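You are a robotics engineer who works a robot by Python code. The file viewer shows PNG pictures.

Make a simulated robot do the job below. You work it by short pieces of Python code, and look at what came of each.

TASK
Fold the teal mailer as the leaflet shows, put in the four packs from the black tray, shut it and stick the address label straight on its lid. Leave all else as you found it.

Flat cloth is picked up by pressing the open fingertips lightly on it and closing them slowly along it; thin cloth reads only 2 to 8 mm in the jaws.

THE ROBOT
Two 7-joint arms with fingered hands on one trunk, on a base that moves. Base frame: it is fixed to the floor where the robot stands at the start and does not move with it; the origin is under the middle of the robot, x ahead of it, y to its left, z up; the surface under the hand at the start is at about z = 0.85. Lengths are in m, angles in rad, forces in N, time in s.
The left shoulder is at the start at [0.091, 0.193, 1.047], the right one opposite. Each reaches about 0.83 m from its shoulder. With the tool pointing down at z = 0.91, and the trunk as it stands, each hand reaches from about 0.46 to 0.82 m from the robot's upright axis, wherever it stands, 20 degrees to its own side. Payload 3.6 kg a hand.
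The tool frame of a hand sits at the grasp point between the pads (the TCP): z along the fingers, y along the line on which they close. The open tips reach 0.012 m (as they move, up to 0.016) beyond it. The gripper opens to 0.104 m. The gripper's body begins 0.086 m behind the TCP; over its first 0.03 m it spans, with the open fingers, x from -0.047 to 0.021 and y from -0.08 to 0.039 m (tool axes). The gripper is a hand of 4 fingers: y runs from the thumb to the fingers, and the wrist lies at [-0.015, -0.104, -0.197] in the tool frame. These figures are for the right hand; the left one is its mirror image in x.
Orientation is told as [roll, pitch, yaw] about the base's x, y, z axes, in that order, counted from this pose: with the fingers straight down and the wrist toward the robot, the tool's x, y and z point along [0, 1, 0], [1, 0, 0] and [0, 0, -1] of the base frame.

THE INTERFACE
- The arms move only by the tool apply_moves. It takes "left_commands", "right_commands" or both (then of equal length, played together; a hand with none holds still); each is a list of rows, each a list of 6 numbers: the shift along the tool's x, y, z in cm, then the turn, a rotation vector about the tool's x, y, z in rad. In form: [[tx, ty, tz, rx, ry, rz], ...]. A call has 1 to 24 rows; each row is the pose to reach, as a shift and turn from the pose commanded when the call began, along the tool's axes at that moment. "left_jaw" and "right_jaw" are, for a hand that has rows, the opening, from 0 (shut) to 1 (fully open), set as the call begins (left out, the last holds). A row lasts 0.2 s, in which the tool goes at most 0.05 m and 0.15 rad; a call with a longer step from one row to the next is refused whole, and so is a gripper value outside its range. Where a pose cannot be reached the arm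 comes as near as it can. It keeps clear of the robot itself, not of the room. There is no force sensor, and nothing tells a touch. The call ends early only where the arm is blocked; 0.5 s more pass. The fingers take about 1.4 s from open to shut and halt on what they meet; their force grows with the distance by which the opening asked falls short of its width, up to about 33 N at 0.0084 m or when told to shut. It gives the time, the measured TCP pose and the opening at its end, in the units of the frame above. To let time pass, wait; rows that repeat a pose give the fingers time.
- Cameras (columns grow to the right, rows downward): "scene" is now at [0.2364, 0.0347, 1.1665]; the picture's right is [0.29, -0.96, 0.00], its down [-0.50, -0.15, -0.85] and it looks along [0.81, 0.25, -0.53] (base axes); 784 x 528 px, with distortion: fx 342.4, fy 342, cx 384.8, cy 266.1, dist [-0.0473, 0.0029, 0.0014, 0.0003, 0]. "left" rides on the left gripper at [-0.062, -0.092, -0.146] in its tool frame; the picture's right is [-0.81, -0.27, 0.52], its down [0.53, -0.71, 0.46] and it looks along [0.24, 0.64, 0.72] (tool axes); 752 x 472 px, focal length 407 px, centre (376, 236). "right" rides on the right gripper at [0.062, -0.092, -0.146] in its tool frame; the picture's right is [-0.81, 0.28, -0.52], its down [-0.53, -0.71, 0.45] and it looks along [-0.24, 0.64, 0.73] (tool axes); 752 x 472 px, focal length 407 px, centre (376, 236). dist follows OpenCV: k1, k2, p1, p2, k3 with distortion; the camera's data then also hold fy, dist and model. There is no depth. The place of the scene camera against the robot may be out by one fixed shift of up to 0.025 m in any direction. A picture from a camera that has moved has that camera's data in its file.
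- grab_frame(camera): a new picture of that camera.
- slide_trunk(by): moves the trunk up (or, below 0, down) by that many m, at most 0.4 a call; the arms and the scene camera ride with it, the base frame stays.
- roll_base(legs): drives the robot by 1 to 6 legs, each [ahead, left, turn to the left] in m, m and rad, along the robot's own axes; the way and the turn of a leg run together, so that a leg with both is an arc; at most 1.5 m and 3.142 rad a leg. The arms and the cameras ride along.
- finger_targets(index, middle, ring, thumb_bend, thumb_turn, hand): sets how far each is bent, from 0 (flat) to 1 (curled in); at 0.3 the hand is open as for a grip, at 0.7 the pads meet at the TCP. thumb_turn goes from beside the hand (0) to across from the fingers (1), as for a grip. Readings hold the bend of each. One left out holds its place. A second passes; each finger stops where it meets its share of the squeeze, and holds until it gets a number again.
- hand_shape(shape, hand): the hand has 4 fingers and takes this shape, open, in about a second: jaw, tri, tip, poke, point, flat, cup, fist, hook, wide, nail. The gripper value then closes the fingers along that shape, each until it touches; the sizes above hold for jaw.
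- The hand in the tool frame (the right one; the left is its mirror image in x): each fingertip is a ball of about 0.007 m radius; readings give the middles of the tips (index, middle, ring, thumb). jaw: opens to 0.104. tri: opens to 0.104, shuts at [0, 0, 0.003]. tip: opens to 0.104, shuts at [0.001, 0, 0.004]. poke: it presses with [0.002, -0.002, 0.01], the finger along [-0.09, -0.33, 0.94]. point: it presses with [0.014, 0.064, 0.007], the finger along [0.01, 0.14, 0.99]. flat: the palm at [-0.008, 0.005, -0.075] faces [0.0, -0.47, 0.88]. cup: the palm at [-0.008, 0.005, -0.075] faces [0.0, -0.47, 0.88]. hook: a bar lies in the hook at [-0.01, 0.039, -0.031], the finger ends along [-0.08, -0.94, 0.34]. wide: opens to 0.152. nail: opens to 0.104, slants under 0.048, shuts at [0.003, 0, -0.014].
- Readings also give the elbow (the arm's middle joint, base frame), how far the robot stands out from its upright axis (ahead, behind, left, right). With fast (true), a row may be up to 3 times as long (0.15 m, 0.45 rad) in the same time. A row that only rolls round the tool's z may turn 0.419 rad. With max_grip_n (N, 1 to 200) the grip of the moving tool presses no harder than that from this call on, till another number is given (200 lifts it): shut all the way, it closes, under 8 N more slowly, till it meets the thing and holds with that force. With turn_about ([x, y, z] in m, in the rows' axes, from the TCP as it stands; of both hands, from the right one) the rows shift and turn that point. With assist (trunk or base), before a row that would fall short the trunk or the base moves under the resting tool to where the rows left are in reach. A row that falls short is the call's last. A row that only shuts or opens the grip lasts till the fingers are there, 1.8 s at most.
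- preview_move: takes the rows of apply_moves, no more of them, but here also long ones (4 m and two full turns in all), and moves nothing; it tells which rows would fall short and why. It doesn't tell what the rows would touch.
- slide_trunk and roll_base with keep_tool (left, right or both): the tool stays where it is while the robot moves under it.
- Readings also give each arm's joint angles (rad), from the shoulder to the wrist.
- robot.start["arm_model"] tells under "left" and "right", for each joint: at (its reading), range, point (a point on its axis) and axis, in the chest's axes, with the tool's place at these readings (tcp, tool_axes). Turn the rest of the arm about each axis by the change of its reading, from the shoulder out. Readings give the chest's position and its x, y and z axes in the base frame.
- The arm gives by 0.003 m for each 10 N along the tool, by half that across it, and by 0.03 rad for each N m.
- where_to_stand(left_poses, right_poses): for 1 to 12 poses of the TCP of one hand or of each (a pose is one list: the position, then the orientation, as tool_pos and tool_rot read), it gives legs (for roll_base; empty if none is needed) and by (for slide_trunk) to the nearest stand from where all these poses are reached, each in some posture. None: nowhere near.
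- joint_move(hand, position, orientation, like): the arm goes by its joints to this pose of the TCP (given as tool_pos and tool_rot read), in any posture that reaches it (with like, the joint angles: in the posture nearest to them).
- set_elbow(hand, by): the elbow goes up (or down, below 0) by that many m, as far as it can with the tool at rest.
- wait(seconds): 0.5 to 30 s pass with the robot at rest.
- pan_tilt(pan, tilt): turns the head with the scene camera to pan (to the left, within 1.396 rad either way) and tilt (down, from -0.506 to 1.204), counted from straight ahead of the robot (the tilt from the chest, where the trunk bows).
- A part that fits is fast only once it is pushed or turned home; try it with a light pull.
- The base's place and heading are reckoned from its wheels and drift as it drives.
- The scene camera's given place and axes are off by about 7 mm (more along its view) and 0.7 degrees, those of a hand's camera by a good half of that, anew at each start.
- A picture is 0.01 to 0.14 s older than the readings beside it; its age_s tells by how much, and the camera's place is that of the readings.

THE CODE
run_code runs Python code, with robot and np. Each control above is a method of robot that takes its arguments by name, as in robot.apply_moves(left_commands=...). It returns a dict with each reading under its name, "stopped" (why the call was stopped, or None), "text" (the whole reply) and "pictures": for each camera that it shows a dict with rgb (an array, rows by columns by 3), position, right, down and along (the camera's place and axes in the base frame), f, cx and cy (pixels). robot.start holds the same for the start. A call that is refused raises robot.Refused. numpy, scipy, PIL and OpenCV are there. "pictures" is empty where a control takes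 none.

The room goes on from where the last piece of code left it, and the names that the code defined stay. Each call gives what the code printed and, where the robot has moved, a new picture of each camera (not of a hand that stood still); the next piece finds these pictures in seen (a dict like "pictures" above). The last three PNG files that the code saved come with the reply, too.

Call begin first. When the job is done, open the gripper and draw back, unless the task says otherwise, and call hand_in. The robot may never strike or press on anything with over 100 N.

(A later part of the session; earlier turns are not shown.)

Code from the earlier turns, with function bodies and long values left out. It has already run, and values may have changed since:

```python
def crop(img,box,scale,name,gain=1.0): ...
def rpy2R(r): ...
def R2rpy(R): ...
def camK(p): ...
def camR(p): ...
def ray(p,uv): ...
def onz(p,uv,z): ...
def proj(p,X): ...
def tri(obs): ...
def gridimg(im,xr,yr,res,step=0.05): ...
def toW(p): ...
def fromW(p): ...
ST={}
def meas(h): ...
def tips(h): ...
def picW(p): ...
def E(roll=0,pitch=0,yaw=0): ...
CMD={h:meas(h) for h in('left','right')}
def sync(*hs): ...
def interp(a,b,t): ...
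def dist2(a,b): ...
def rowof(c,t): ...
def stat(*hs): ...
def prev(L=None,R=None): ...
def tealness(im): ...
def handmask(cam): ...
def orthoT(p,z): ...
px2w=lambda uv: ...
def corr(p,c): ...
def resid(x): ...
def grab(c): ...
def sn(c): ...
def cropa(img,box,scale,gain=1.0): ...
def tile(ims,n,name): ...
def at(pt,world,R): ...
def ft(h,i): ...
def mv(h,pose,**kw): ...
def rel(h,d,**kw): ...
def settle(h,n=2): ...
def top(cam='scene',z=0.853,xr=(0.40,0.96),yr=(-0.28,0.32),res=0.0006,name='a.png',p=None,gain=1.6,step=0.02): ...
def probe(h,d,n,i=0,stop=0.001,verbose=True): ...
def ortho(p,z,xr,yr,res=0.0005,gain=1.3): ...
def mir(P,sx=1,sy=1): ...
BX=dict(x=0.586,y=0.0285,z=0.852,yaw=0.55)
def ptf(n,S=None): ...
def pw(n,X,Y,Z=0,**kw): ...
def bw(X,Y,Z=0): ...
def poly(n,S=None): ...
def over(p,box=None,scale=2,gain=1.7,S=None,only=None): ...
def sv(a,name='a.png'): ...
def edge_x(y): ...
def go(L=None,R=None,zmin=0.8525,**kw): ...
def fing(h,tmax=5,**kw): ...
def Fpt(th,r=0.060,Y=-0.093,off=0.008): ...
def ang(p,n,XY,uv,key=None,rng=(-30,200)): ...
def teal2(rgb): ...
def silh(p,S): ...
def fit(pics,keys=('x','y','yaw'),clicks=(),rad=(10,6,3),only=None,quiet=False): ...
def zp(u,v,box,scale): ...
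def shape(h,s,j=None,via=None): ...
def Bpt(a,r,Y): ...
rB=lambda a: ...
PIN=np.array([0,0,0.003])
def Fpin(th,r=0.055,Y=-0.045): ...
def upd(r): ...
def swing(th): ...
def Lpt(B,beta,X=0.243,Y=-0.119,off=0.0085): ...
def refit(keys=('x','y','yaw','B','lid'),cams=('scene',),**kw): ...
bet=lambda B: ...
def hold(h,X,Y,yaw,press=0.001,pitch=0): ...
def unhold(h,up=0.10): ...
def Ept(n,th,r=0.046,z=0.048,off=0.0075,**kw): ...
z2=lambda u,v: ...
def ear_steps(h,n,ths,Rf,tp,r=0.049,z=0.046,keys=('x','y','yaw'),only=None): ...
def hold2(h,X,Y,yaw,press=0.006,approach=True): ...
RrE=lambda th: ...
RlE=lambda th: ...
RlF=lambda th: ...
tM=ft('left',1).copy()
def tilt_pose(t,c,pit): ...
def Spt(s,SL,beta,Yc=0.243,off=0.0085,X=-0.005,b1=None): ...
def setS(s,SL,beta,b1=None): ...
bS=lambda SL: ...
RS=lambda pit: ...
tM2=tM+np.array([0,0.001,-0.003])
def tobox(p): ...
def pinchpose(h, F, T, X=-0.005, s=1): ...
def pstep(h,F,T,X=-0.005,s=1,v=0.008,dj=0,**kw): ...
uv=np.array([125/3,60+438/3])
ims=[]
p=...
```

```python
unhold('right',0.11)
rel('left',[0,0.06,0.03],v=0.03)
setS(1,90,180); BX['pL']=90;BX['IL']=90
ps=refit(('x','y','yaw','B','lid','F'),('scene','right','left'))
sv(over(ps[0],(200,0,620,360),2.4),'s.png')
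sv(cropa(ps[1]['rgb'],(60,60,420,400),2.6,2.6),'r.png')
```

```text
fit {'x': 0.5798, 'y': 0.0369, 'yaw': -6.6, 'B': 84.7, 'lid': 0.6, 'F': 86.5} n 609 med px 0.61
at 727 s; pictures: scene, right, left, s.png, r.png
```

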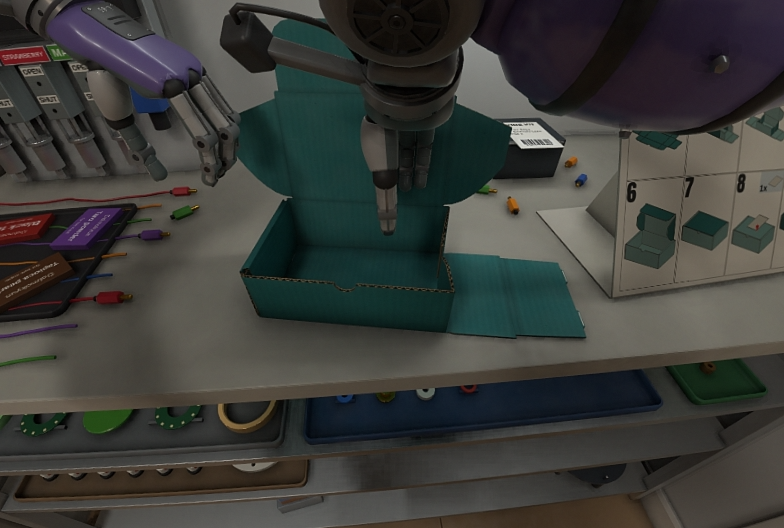

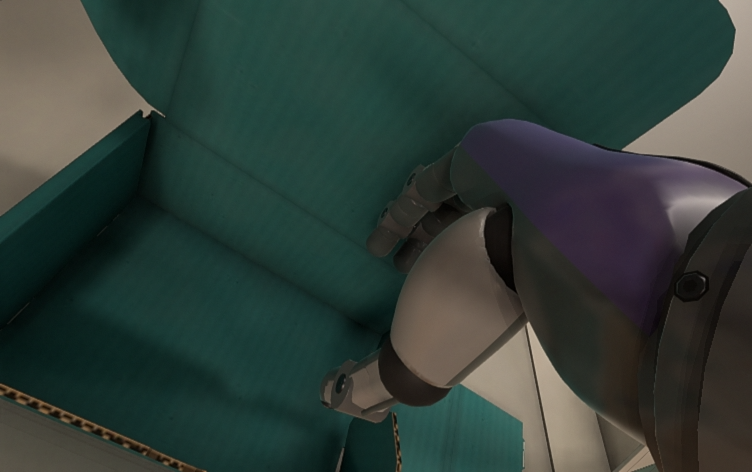

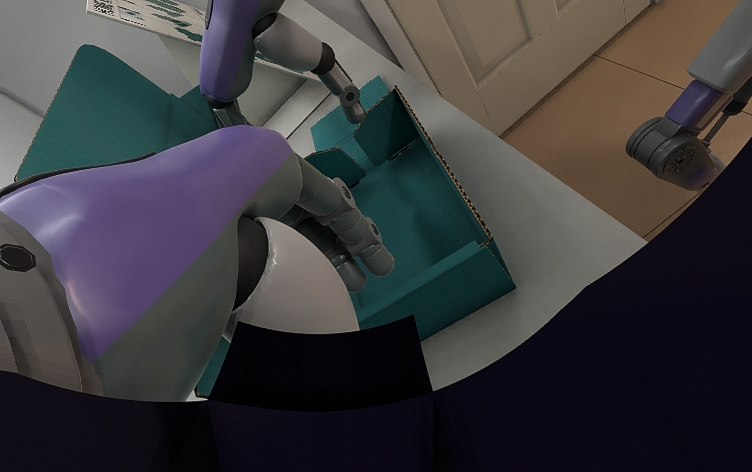

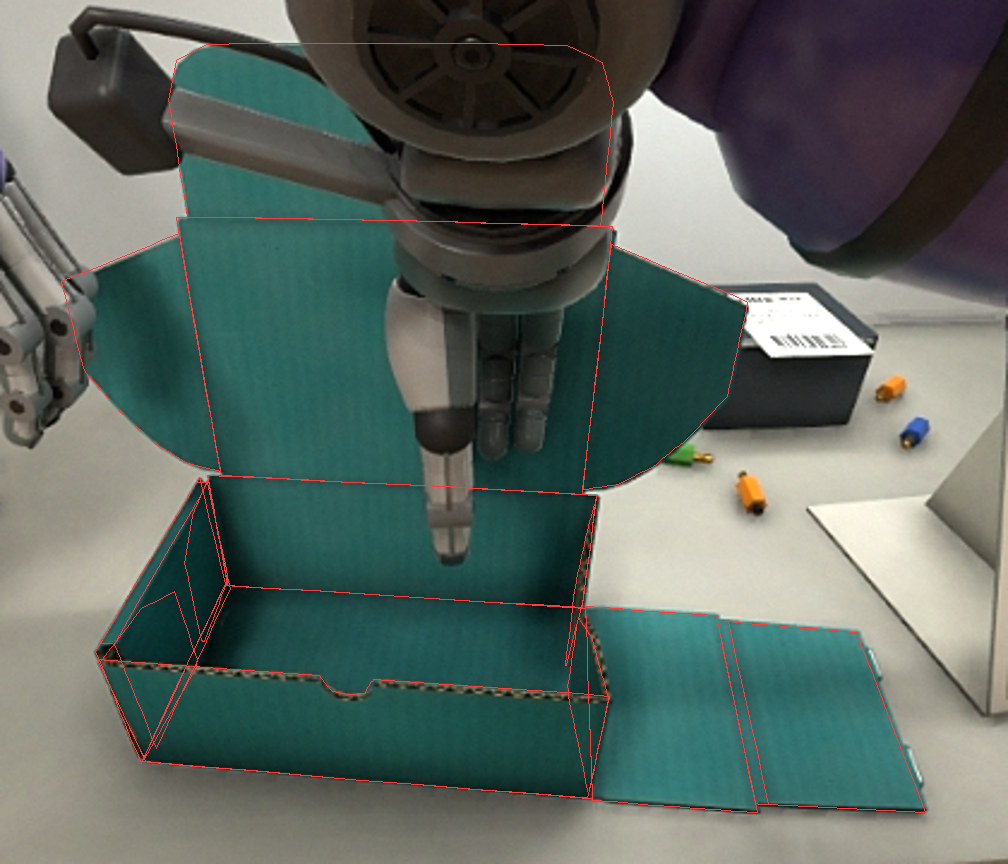

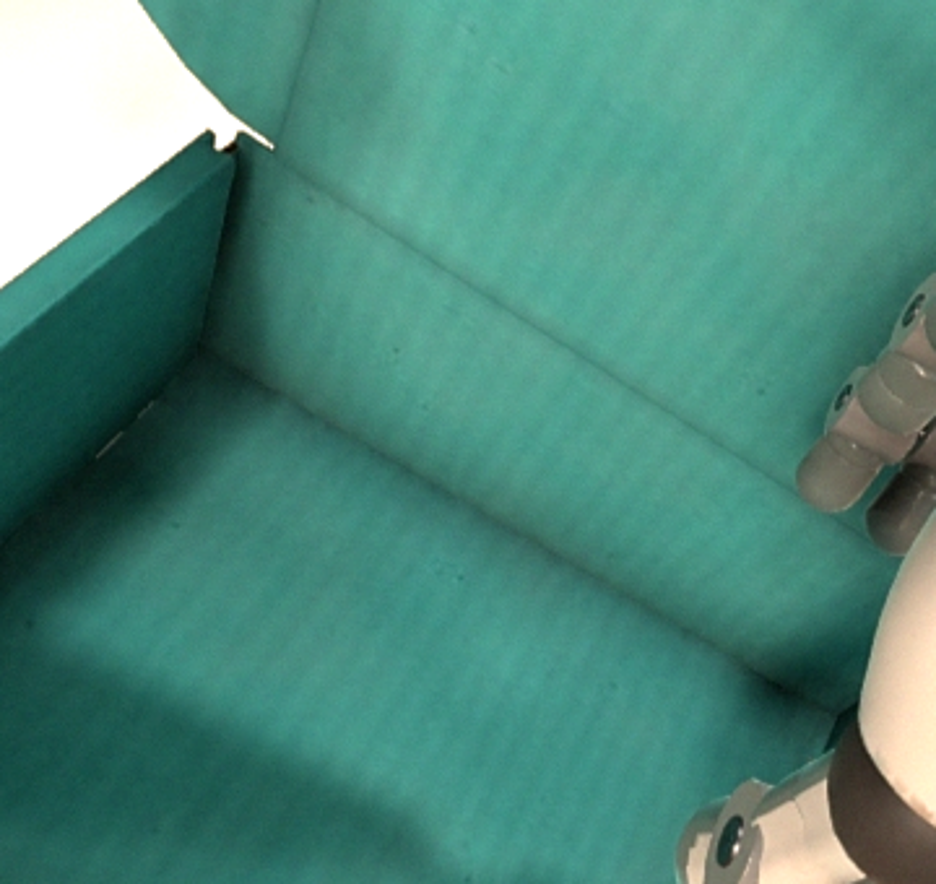

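```python
print(tM,tM2,PIN)
rel('right',[-0.06,-0.10,0.03],v=0.04)
P,o=pinchpose('left',(0.092,0.036),(0.116,0.036),X=0.005)
mv('left',(P[0]+[0,0,0.08],P[1])); mv('left',P,v=0.02); settle('left')
go(L=(None,None),lj=0,max_grip_n=25,hold=6); stat('left'); print(tobox(tips('left')).round(4))
```

```text
[ 0.0113  0.1063 -0.0194] [ 0.0113  0.1073 -0.0224] [0.    0.    0.003]
left pos [0.5872 0.1396 0.8909] rpy [ -0.1   0.2 -96.8] err mm [ 1.5 -1.4 -0.1] deg 0.3 gap 0.0008 bend [0.7, 0.7, 0.71, 0.67, 1.0] q [1.988, 0.745, -1.169, 1.433, 1.939, -1.478, -1.004]
[[-0.011   0.097   0.0352]
 [ 0.0064  0.0969  0.0349]
 [ 0.0232  0.0973  0.0392]
 [-0.0052  0.1154  0.0358]]
at 736 s; pictures: scene, right, left
```

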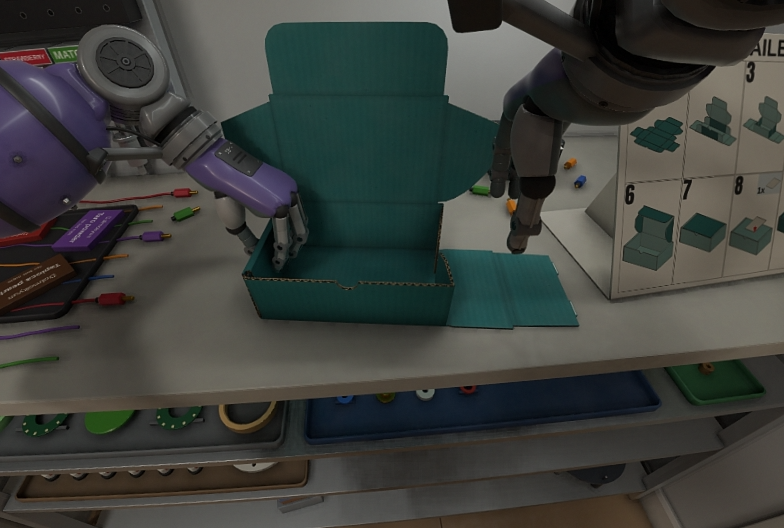

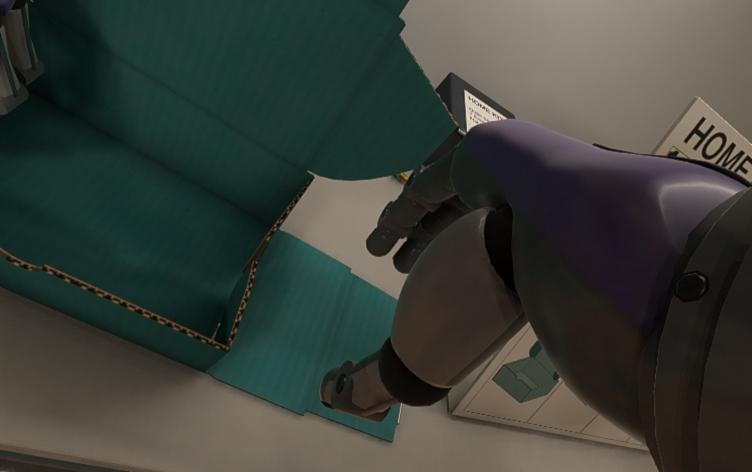

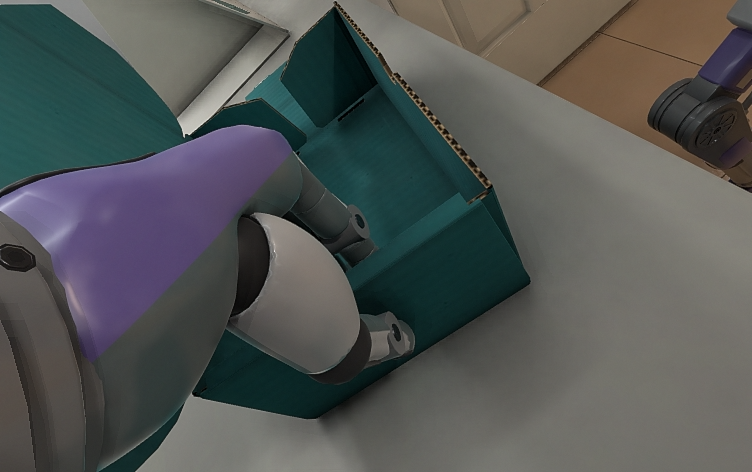

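```python
refit(('x','y','yaw'),('scene',),rad=(14,8,4))
def Rz(d):
    a=np.radians(d); return np.array([[np.cos(a),-np.sin(a),0],[np.sin(a),np.cos(a),0],[0,0,1]])
def boxmove(h,x,y,yaw,dz=0,v=0.012):
    c=np.array([BX['x'],BX['y'],0]); Rr=Rz(yaw-BX['yaw']); p,R=CMD[h]
    mv(h,(Rr@(p-c)+[x,y,dz],Rr@R),v=v,w=0.04); BX.update(x=x,y=y,yaw=yaw)
boxmove('left',0.578,0.14,-11,dz=0.001)
stat('left')
ps=refit(('x','y','yaw','B','F'),('scene',),rad=(14,8,4)); sv(over(ps[0],(60,0,560,360),2),'s.png')
```

```text
fit {'x': 0.5857, 'y': 0.0387, 'yaw': -3.6} n 329 med px 0.36
left pos [0.591  0.2408 0.8918] rpy [  -0.2   -0.3 -103.9] err mm [-0.2 -0.6 -0.2] deg 0.3 gap 0.0013 bend [0.7, 0.7, 0.71, 0.67, 1.0] q [2.016, 0.829, -1.155, 1.216, 2.012, -1.698, -1.351]
fit {'x': 0.5841, 'y': 0.1376, 'yaw': -7.9, 'B': 85.5, 'F': 85.3} n 316 med px 0.19
at 738 s; pictures: scene, left, s.png
```

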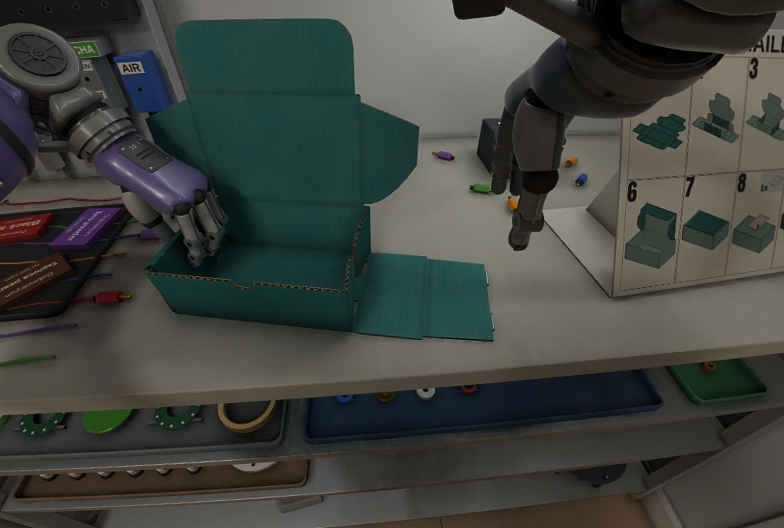

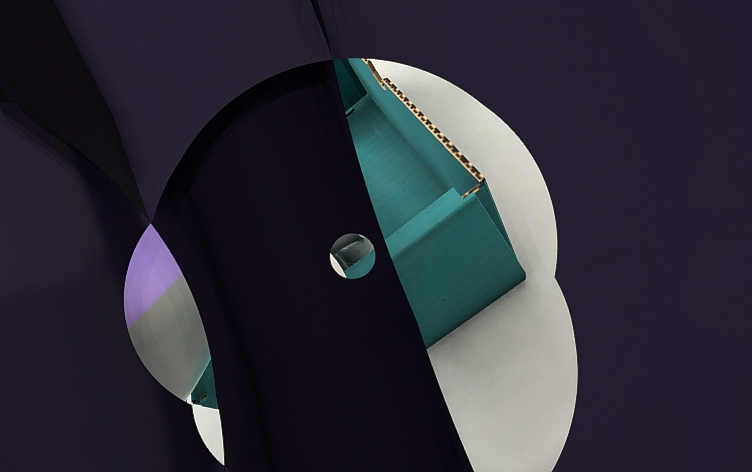

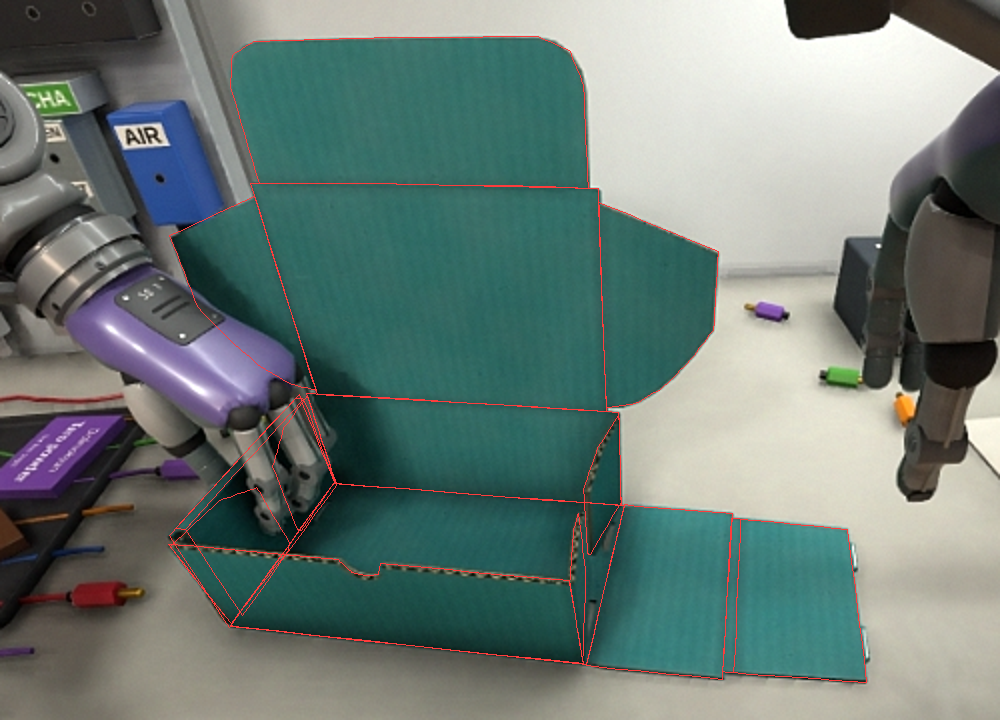

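```python
tMr=np.array([-0.0113,0.1063,-0.0194])
rel('right',[-0.05,-0.05,0.0],v=0.04)
shape('right','flat')
Rr=E(0,-8,73)
P1=at(tMr,bw(-0.02,-0.29,0.09),Rr); P2=at(tMr,bw(-0.02,-0.285,0.013),Rr); P3=at(tMr,bw(-0.015,-0.225,0.012),Rr)
print(P1[0],P2[0],P3[0]); prev(R=[P1,P2,P3])
```

```text
right flat [0.0, 0.0, 0.0, 0.71, 0.0] [[0.0124, 0.0954, -0.0243], [-0.0108, 0.1052, -0.0191], [-0.0322, 0.0982, -0.0246], [0.0397, 0.0558, -0.0466]]
[ 0.4838 -0.2418  0.908 ] [ 0.4845 -0.2368  0.831 ] [ 0.4977 -0.1781  0.83  ]
every row is in reach
right fingertips at the last pose, as now bent (base frame): [[0.533, 0.134, 0.866], [0.558, 0.13, 0.862], [0.571, 0.112, 0.866], [0.486, 0.113, 0.883]]
at 741 s; pictures: scene, right
```

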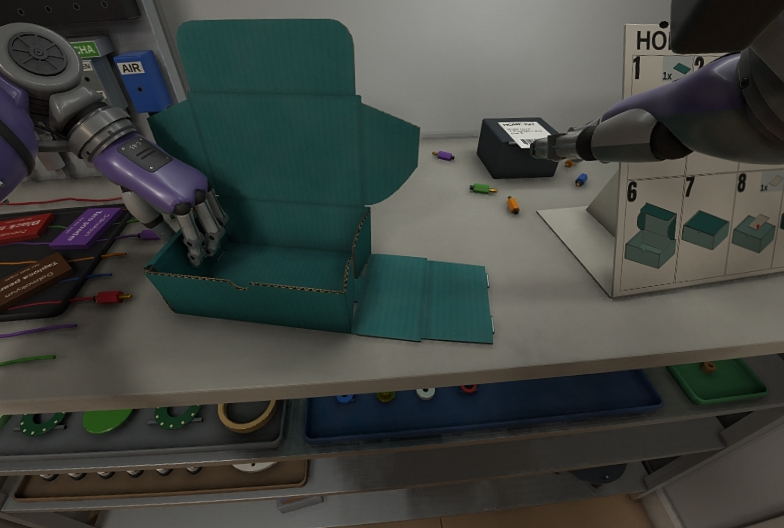

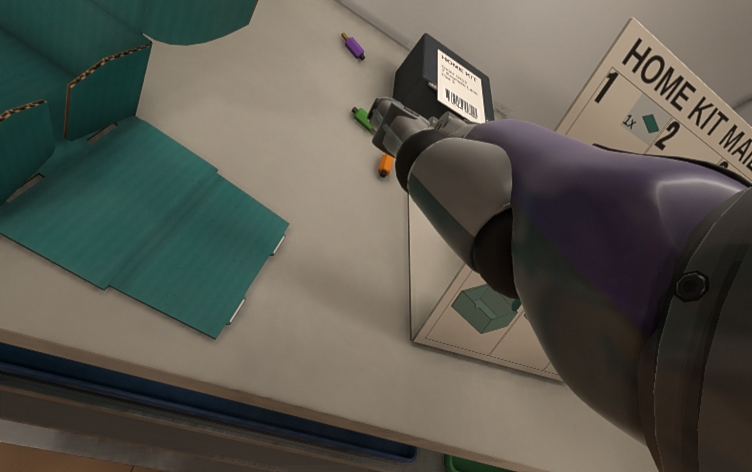

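```python
mv('right',(P1[0]+[-0.01,0.02,0.06],Rr)); mv('right',P1); settle('right'); mv('right',P2,v=0.02); settle('right'); stat('right'); print(tips('right'))
rel('left',[0,0,0.04],v=0.006)
stat('left')
```

```text
right pos [ 0.4856 -0.2377  0.8311] rpy [-0.1 -7.6 73.3] err mm [ 1.1 -0.9  0.1] deg 0.5 gap 0.0 bend [0.0, 0.0, 0.0, 0.71, 0.0] q [1.784, 1.396, -1.293, 1.953, 2.079, -0.955, -0.953]
[[ 0.4998 -0.1466  0.8678]
 [ 0.5251 -0.1433  0.864 ]
 [ 0.5435 -0.1571  0.8682]
 [ 0.4615 -0.1792  0.8846]]
left pos [0.5929 0.2422 0.9329] rpy [  -0.2   -0.1 -103.9] err mm [1.7 0.8 0.9] deg 0.2 gap 0.0 bend [0.7, 0.69, 0.7, 0.67, 1.0] q [2.072, 0.805, -1.133, 1.178, 2.014, -1.765, -1.316]
at 750 s; pictures: scene, right, left
```

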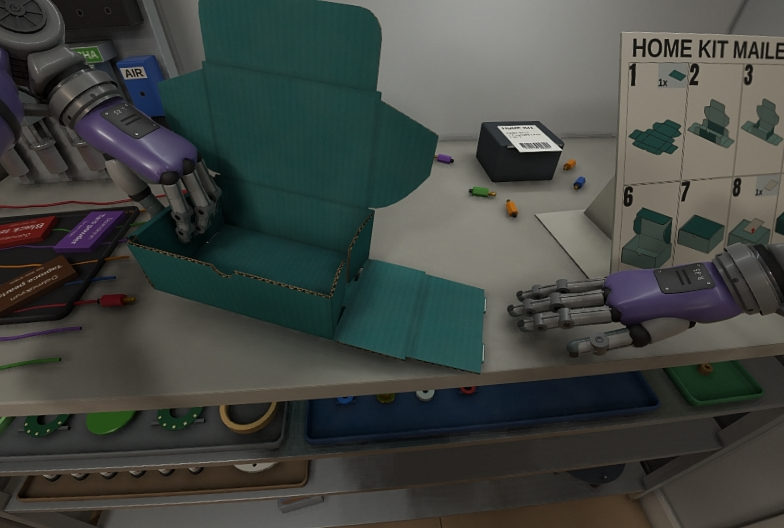

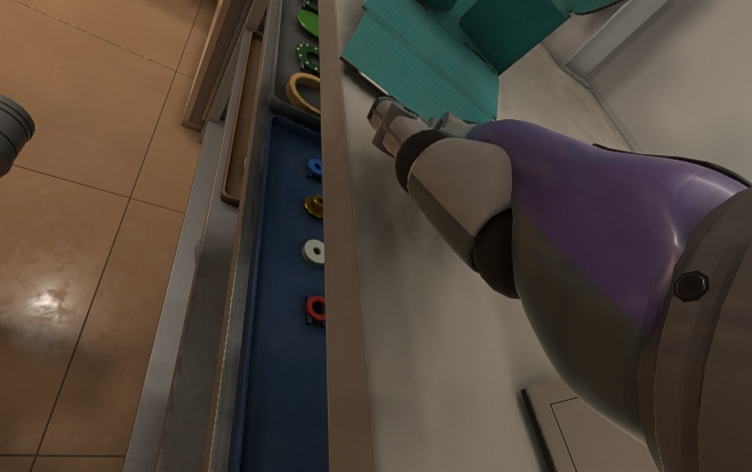

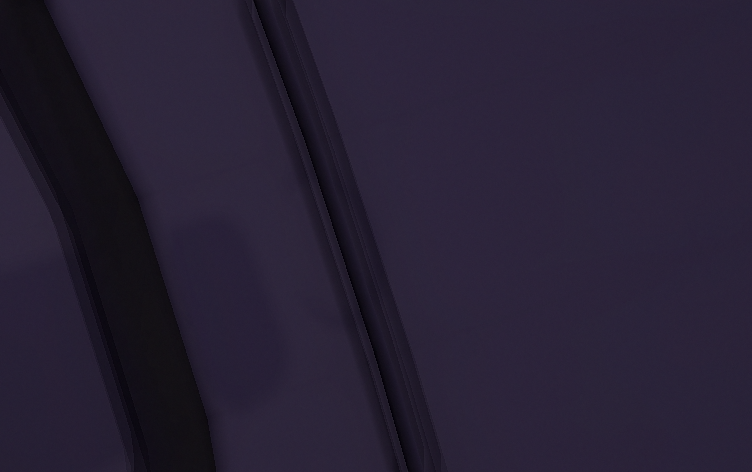

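```python
p,R=CMD['left']; c=p+R@np.array([0.011,0,0.003])
mv('left',at([0.011,0,0.003],c,E(0,-14,-104)),v=0.006,w=0.03,hold=2); stat('left'); print(tips('left'))
```

```text
left pos [0.5917 0.2425 0.9319] rpy [   0.1  -13.7 -103.9] err mm [ 0.3  0.4 -0. ] deg 0.3 gap 0.0 bend [0.7, 0.7, 0.7, 0.67, 1.0] q [1.993, 0.796, -1.047, 1.03, 2.164, -1.798, -1.417]
[[0.5852 0.238  0.9304]
 [0.6011 0.232  0.9284]
 [0.618  0.2294 0.9337]
 [0.5955 0.2524 0.926 ]]
at 752 s; pictures: scene, left
```

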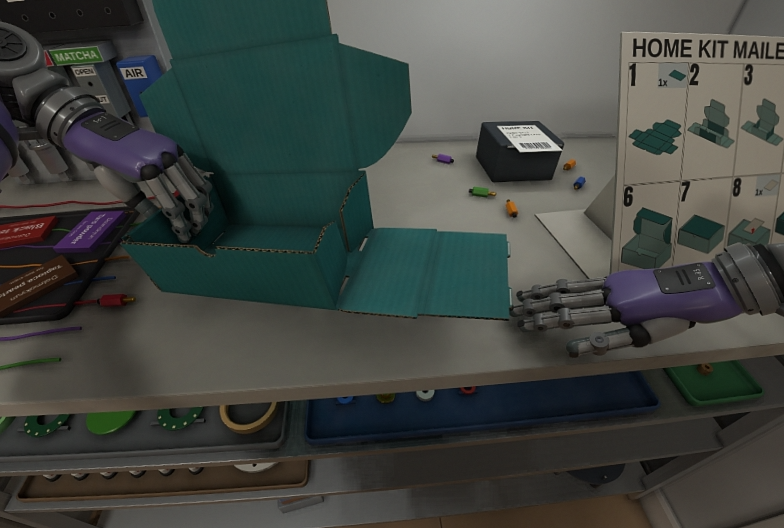

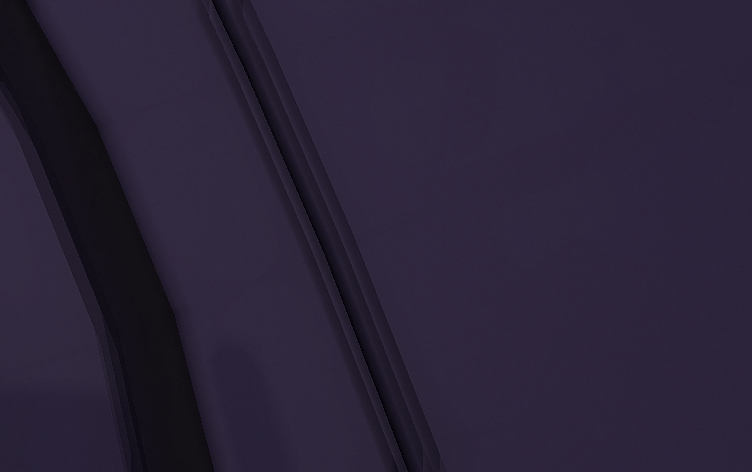

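```python
ps=grab('scene'); pr=grab('right'); sv(cropa(pr['rgb'],(300,0,600,200),3,1.6),'r.png'); sv(cropa(ps['rgb'],(320,200,620,370),3,1.6),'s.png')
for z in (0.89,0.90,0.91,0.92): 
    a=onz(ps,np.array([508,319.]),z); b=onz(ps,np.array([506,234.]),z); print(z,a,b,np.linalg.norm(a-b),proj(pr,a))
```

```text
0.89 [ 0.4919 -0.1201  0.89  ] [ 0.6333 -0.1567  0.89  ] 0.14616386430943004 [[434.3959  75.8709]]
0.9 [ 0.484  -0.1155  0.9   ] [ 0.6204 -0.1508  0.9   ] 0.1408858501287637 [[434.0854  49.5244]]
0.91 [ 0.4762 -0.1109  0.91  ] [ 0.6075 -0.1449  0.91  ] 0.13560783594809733 [[433.7549  21.4827]]
0.92 [ 0.4684 -0.1063  0.92  ] [ 0.5946 -0.139   0.92  ] 0.130329821767431 [[433.4025  -8.4232]]
at 752 s; pictures: r.png, s.png
```

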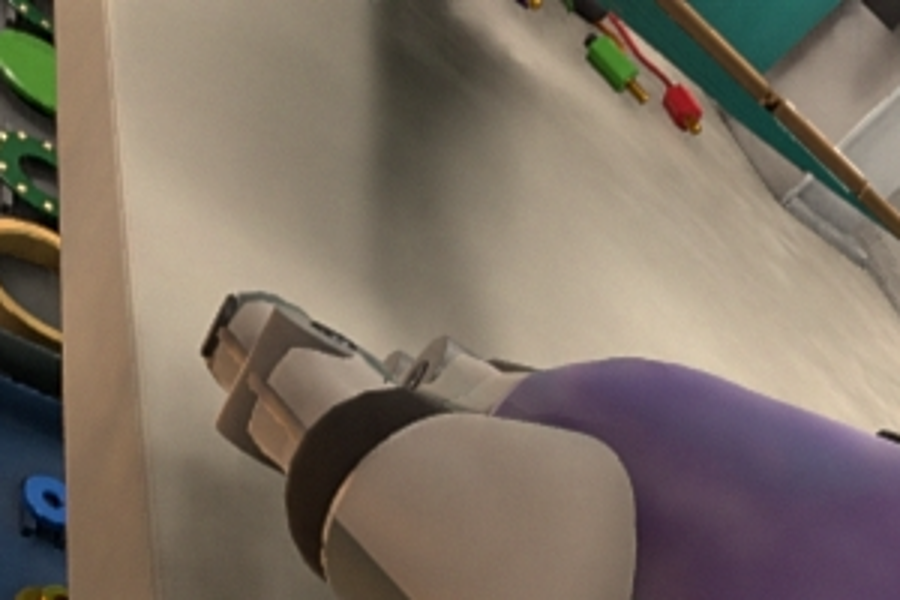

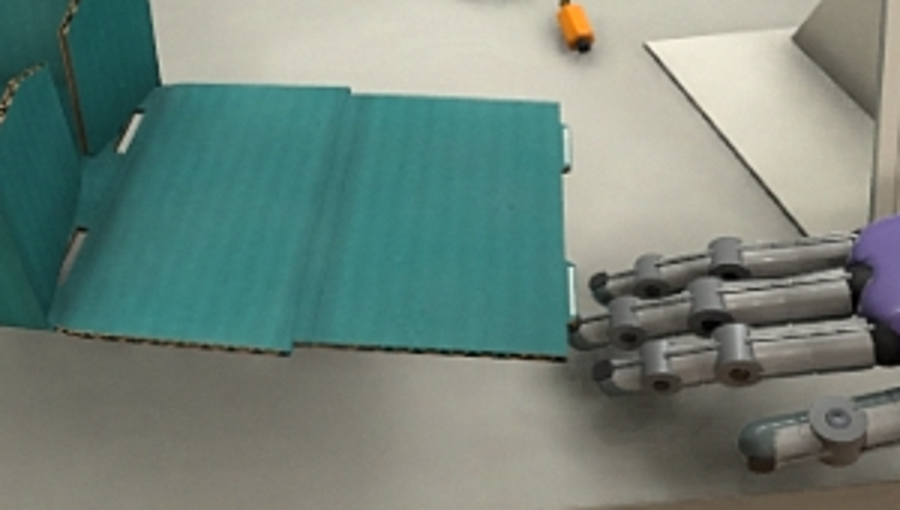

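```python
Rr=E(0,-8,76)
mv('right',at(tMr,[0.532,-0.092,0.863],Rr),v=0.015)
mv('left',at([0.011,0,0.003],c+[0,0,-0.039],E(0,-6,-104)),v=0.005,w=0.02,hold=1)
stat('left','right'); print(tips('left'))
```

```text
left pos [0.5934 0.2407 0.8943] rpy [  -0.3   -6.  -103.9] err mm [ 2.2 -1.   1.3] deg 0.3 gap 0.0 bend [0.7, 0.7, 0.71, 0.67, 1.0] q [1.958, 0.813, -1.112, 1.133, 2.065, -1.712, -1.414]
right pos [ 0.4968 -0.19    0.8303] rpy [-0.3 -7.6 76.4] err mm [ 0.5 -1.3  1.3] deg 0.6 gap 0.0 bend [0.0, 0.0, 0.0, 0.71, 0.0] q [1.845, 1.267, -1.358, 1.962, 1.997, -0.925, -0.853]
[[0.5877 0.2368 0.891 ]
 [0.6026 0.2322 0.8907]
 [0.6196 0.2294 0.8943]
 [0.5963 0.2529 0.8903]]
at 755 s; pictures: scene, right, left
```

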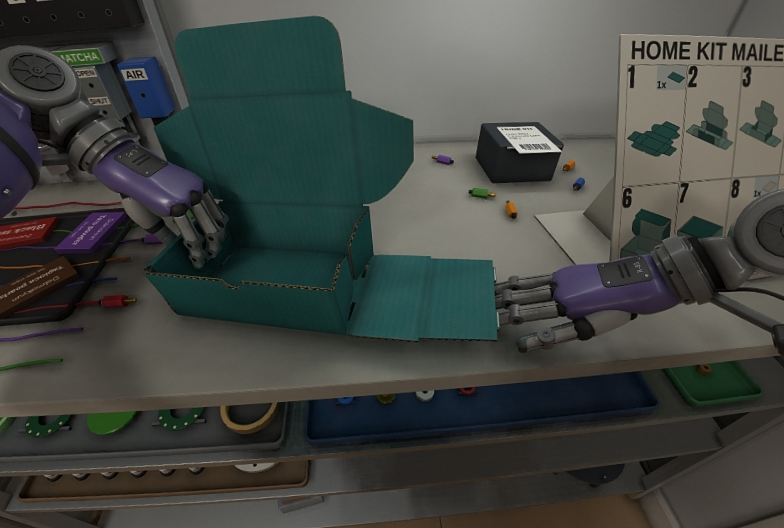

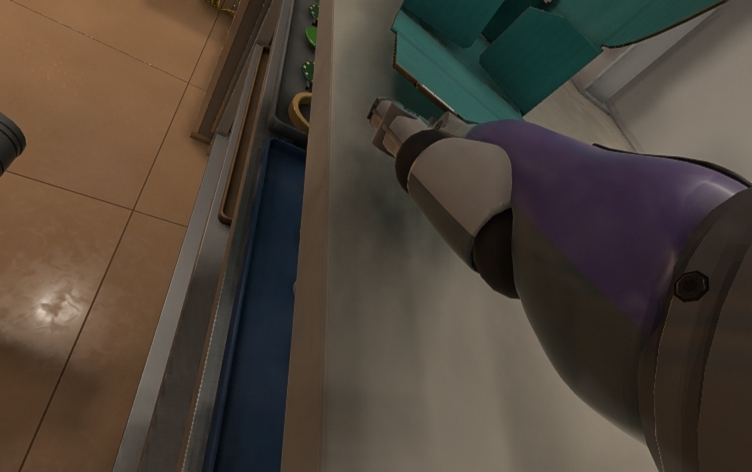

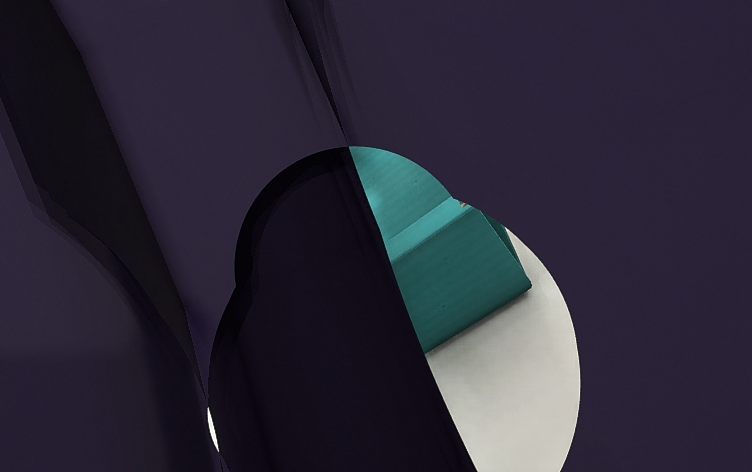

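```python
mv('left',at([0.011,0,0.003],c+[0,0,-0.040],E(0,0,-104)),v=0.005,w=0.03)
go(L=(None,None),lj=0.3,hold=4,max_grip_n=200); rel('left',[0,0,0.085],v=0.02)
BX['yaw']=-12; BX['SR']=5
ps=refit(('x','y','yaw','SR'),('scene',),rad=(14,8,4)); sv(over(ps[0],(60,0,560,360),2),'s.png')
go(L=(None,None),lj=0.58,hold=3)
print(ST['left_fingertips'])
```

```text
fit {'x': 0.5834, 'y': 0.1431, 'yaw': -9.7, 'SR': 8.8} n 256 med px 0.59
[[-0.0062, 0.037, 0.0038], [0.0112, 0.0367, 0.004], [0.0267, 0.0376, -0.0003], [0.0003, -0.038, 0.0031]]
at 762 s; pictures: scene, left, s.png
```

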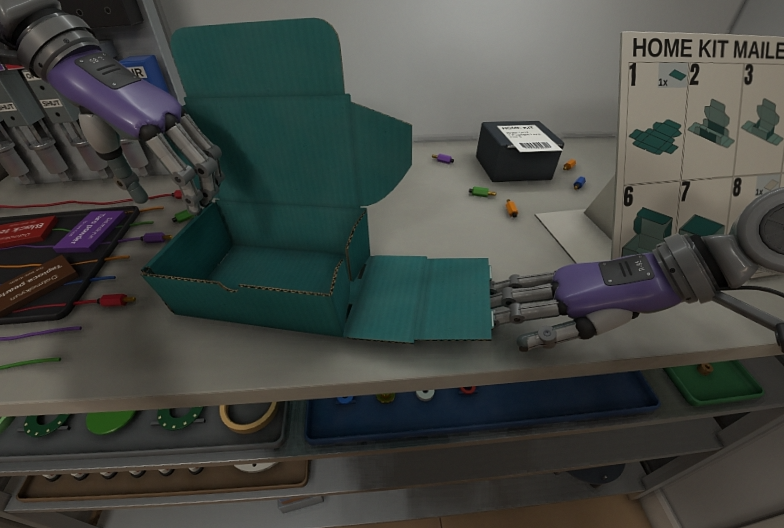

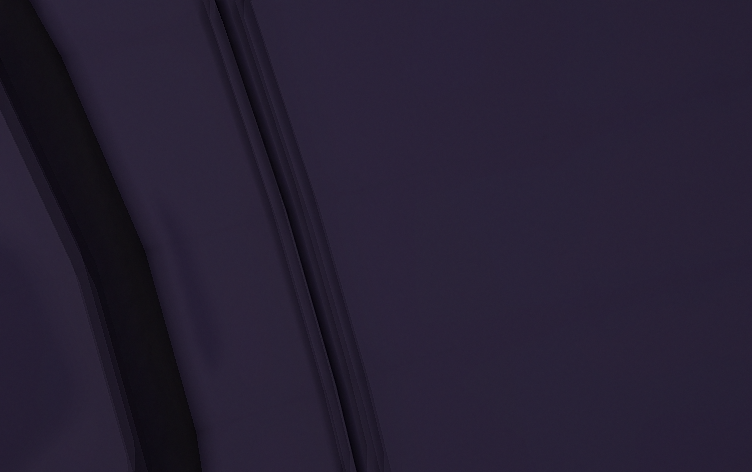

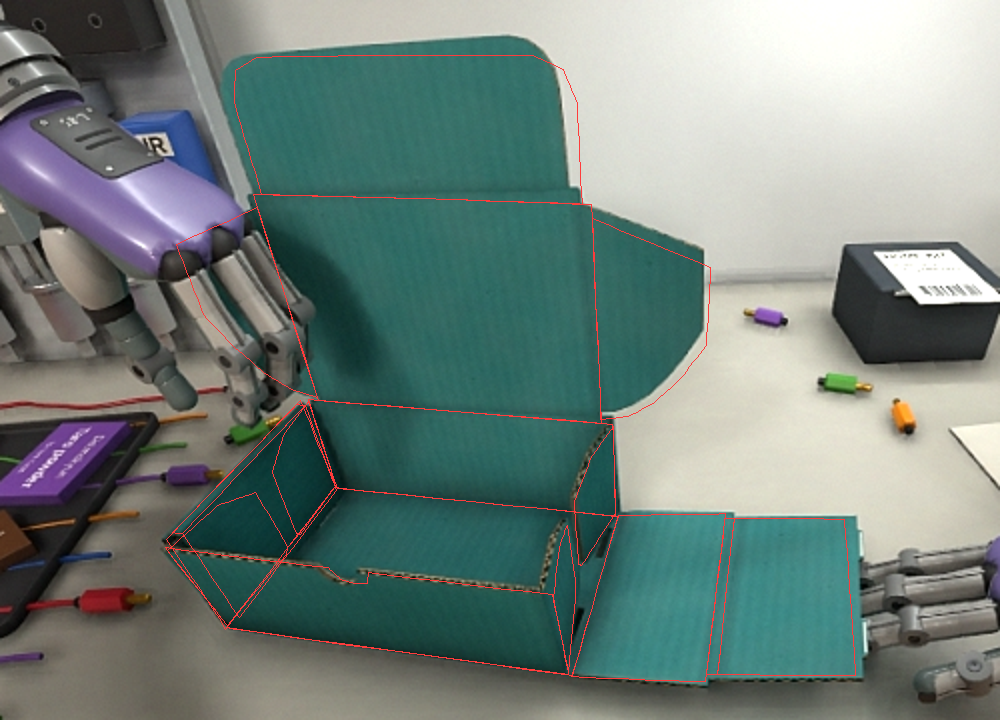

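```python
BX.update(x=0.581,y=0.141,yaw=-12)
mv('left',(np.array([0.555,0.20,0.99]),E(0,0,-90)))
mv('left',(np.array([0.555,0.19,0.99]),E(0,0,-12)))
hold2('left',0.0,0.04,0)
BX['SR']=10
ps=refit(('x','y','yaw','SR','B','F'),('scene',),rad=(14,8,4)); sv(over(ps[0],(60,0,560,360),2),'s.png'); stat('left')
```

```text
left holds, lag mm [ 2.  -1.2  7.4] defl [[0.0, 0.0, 0.0], [0.0, -0.3, -0.3], [0.0, 0.0, 0.0], [-0.4, -2.2, -0.2]] [0.8609 0.8609 0.8649 0.8612]
fit {'x': 0.58, 'y': 0.1438, 'yaw': -11.9, 'SR': 11.6, 'B': 85.8, 'F': 85.4} n 318 med px 0.36
left pos [0.5913 0.179  0.8644] rpy [ -0.3  -0.5 -12.3] err mm [ 2.  -1.2  7.4] deg 0.5 gap 0.0599 bend [0.47, 0.48, 0.47, 0.47, 1.0] q [2.03, 1.021, -1.403, 2.035, 1.038, -1.192, 0.873]
at 770 s; pictures: scene, left, s.png
```

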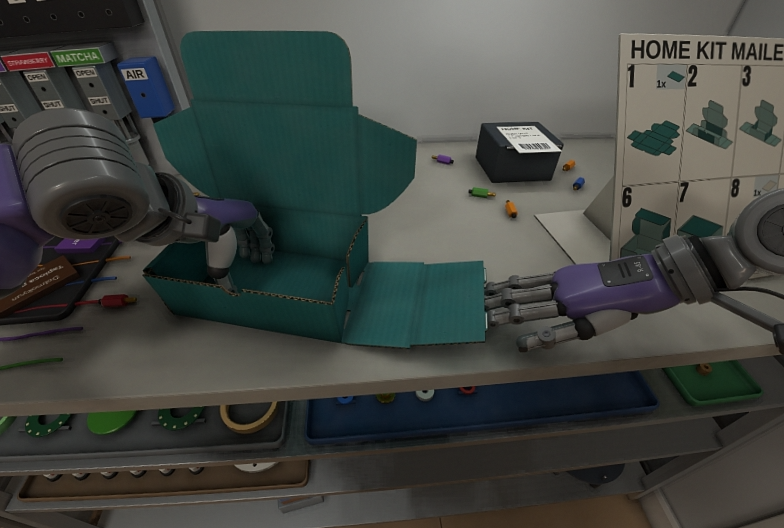

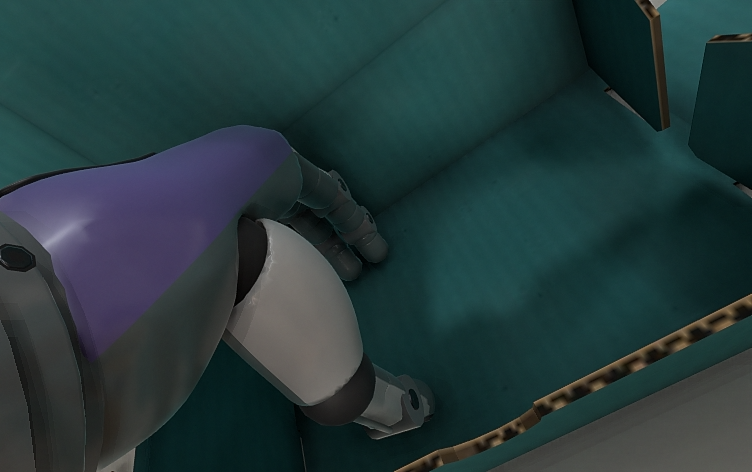

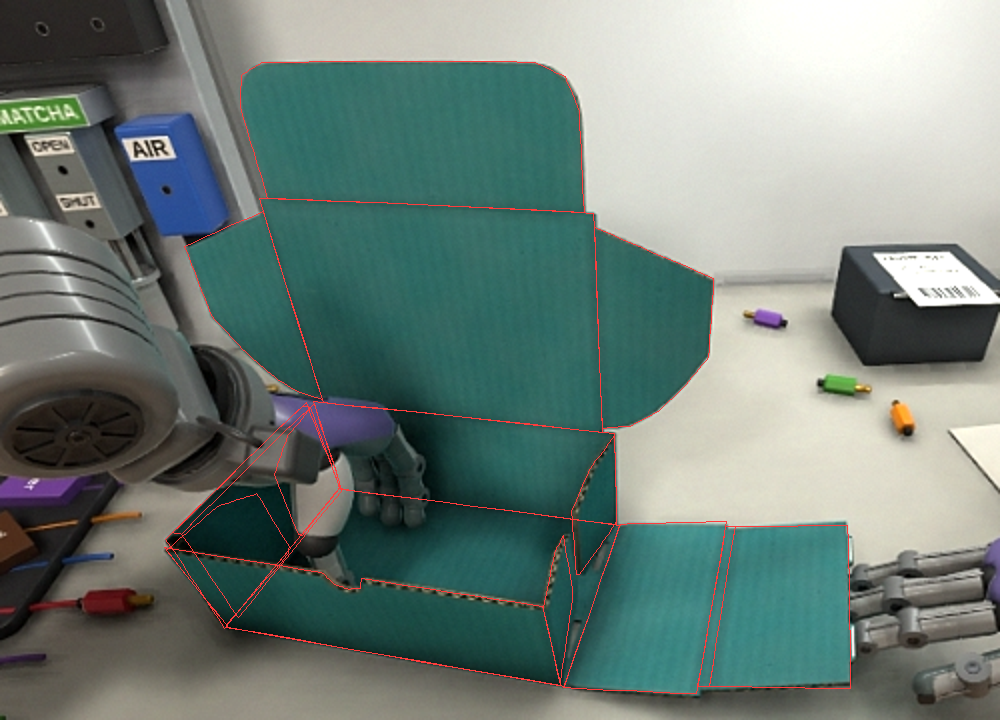

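```python
print(tobox(tips('right')).round(4))
yr=BX['yaw']+90
path=[at(tMr,Spt(-1,a,0,Yc=y,off=o,X=-0.004),E(0,pt,yr)) for a,y,o,pt in [(16,0.236,0.012,-8),(26,0.236,0.010,-8),(38,0.238,0.0085,-8),(50,0.240,0.0085,-8),(62,0.241,0.0085,-8),(74,0.241,0.0085,-8),(84,0.241,0.0085,-8),(90,0.241,0.0085,-8)]]
prev(R=path)
go(R=path[:4],v=0.012); stat('right')
BX['SR']=50; ps=refit(('x','y','yaw','SR','IR'),('scene',),rad=(10,6,3)); sv(over(ps[0],(60,0,560,360),2),'s.png')
```

```text
[[-0.0221 -0.2533  0.0145]
 [ 0.0016 -0.2429  0.0112]
 [ 0.0226 -0.2517  0.015 ]
 [-0.0508 -0.2947  0.0312]]
every row is in reach
right fingertips at the last pose, as now bent (base frame): [[0.576, 0.239, 0.989], [0.601, 0.238, 0.986], [0.616, 0.221, 0.989], [0.531, 0.214, 1.006]]
right pos [ 0.5023 -0.1476  0.9147] rpy [-0.3 -7.9 78.5] err mm [-0.4  0.5  0.1] deg 0.5 gap 0.0 bend [0.0, 0.0, 0.0, 0.71, 0.0] q [2.0, 1.155, -1.255, 1.979, 2.004, -1.082, -0.637]
fit {'x': 0.5801, 'y': 0.1439, 'yaw': -11.8, 'SR': 43.6, 'IR': 17.2} n 315 med px 0.40
at 773 s; pictures: scene, right, s.png
```

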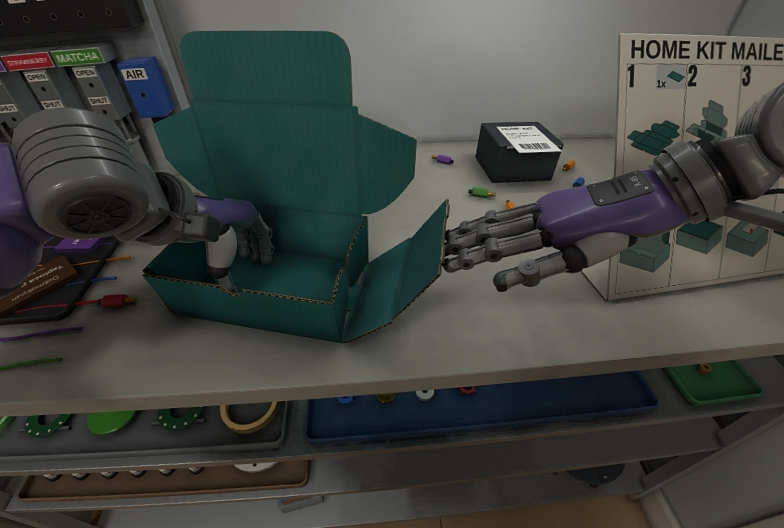

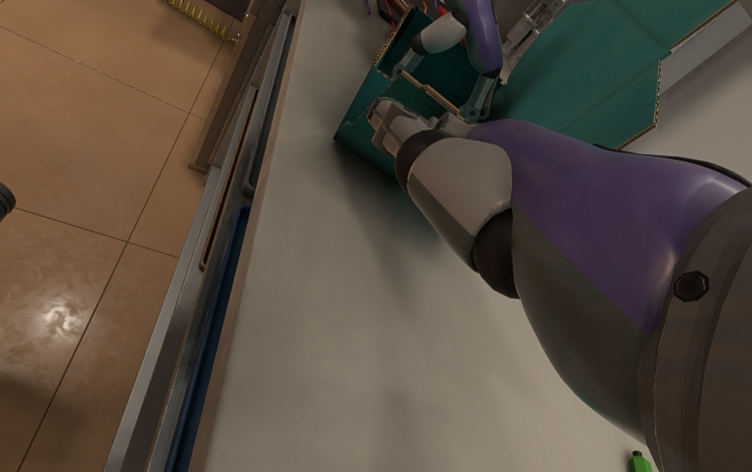

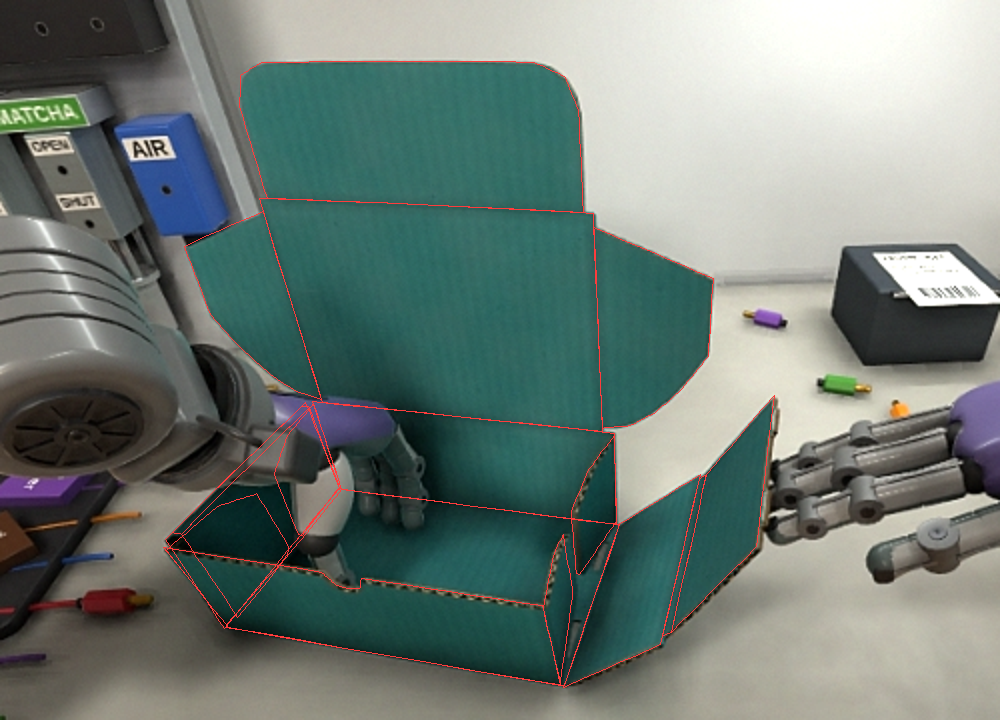

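```python
path2=[at(tMr,Spt(-1,a,b,Yc=0.240,X=-0.004),E(0,pt,yr)) for a,b,pt in [(55,17,-8),(67,18,-8),(79,19,-8),(90,20,-8),(90,40,-4),(90,60,0),(90,75,4)]]
go(R=path2,v=0.012); stat('right')
BX.update(SR=90,pR=37,IR=37); ps=refit(('x','y','yaw','SR','IR'),('scene',),rad=(10,6,3)); sv(over(ps[0],(160,100,520,360),2.6),'s.png'); sv(grab('left')['rgb'],'l.png')
```

```text
right pos [ 0.5305 -0.0116  0.9417] rpy [-0.6  3.8 78.3] err mm [-1.3 -0.6  0.7] deg 0.7 gap 0.0 bend [0.0, 0.0, 0.0, 0.71, 0.0] q [2.253, 0.635, -1.403, 1.799, 1.785, -1.196, -0.204]
fit {'x': 0.5795, 'y': 0.1421, 'yaw': -11.7, 'SR': 90.5, 'IR': 37.0} n 270 med px 0.33
at 777 s; pictures: scene, right, s.png, l.png
```

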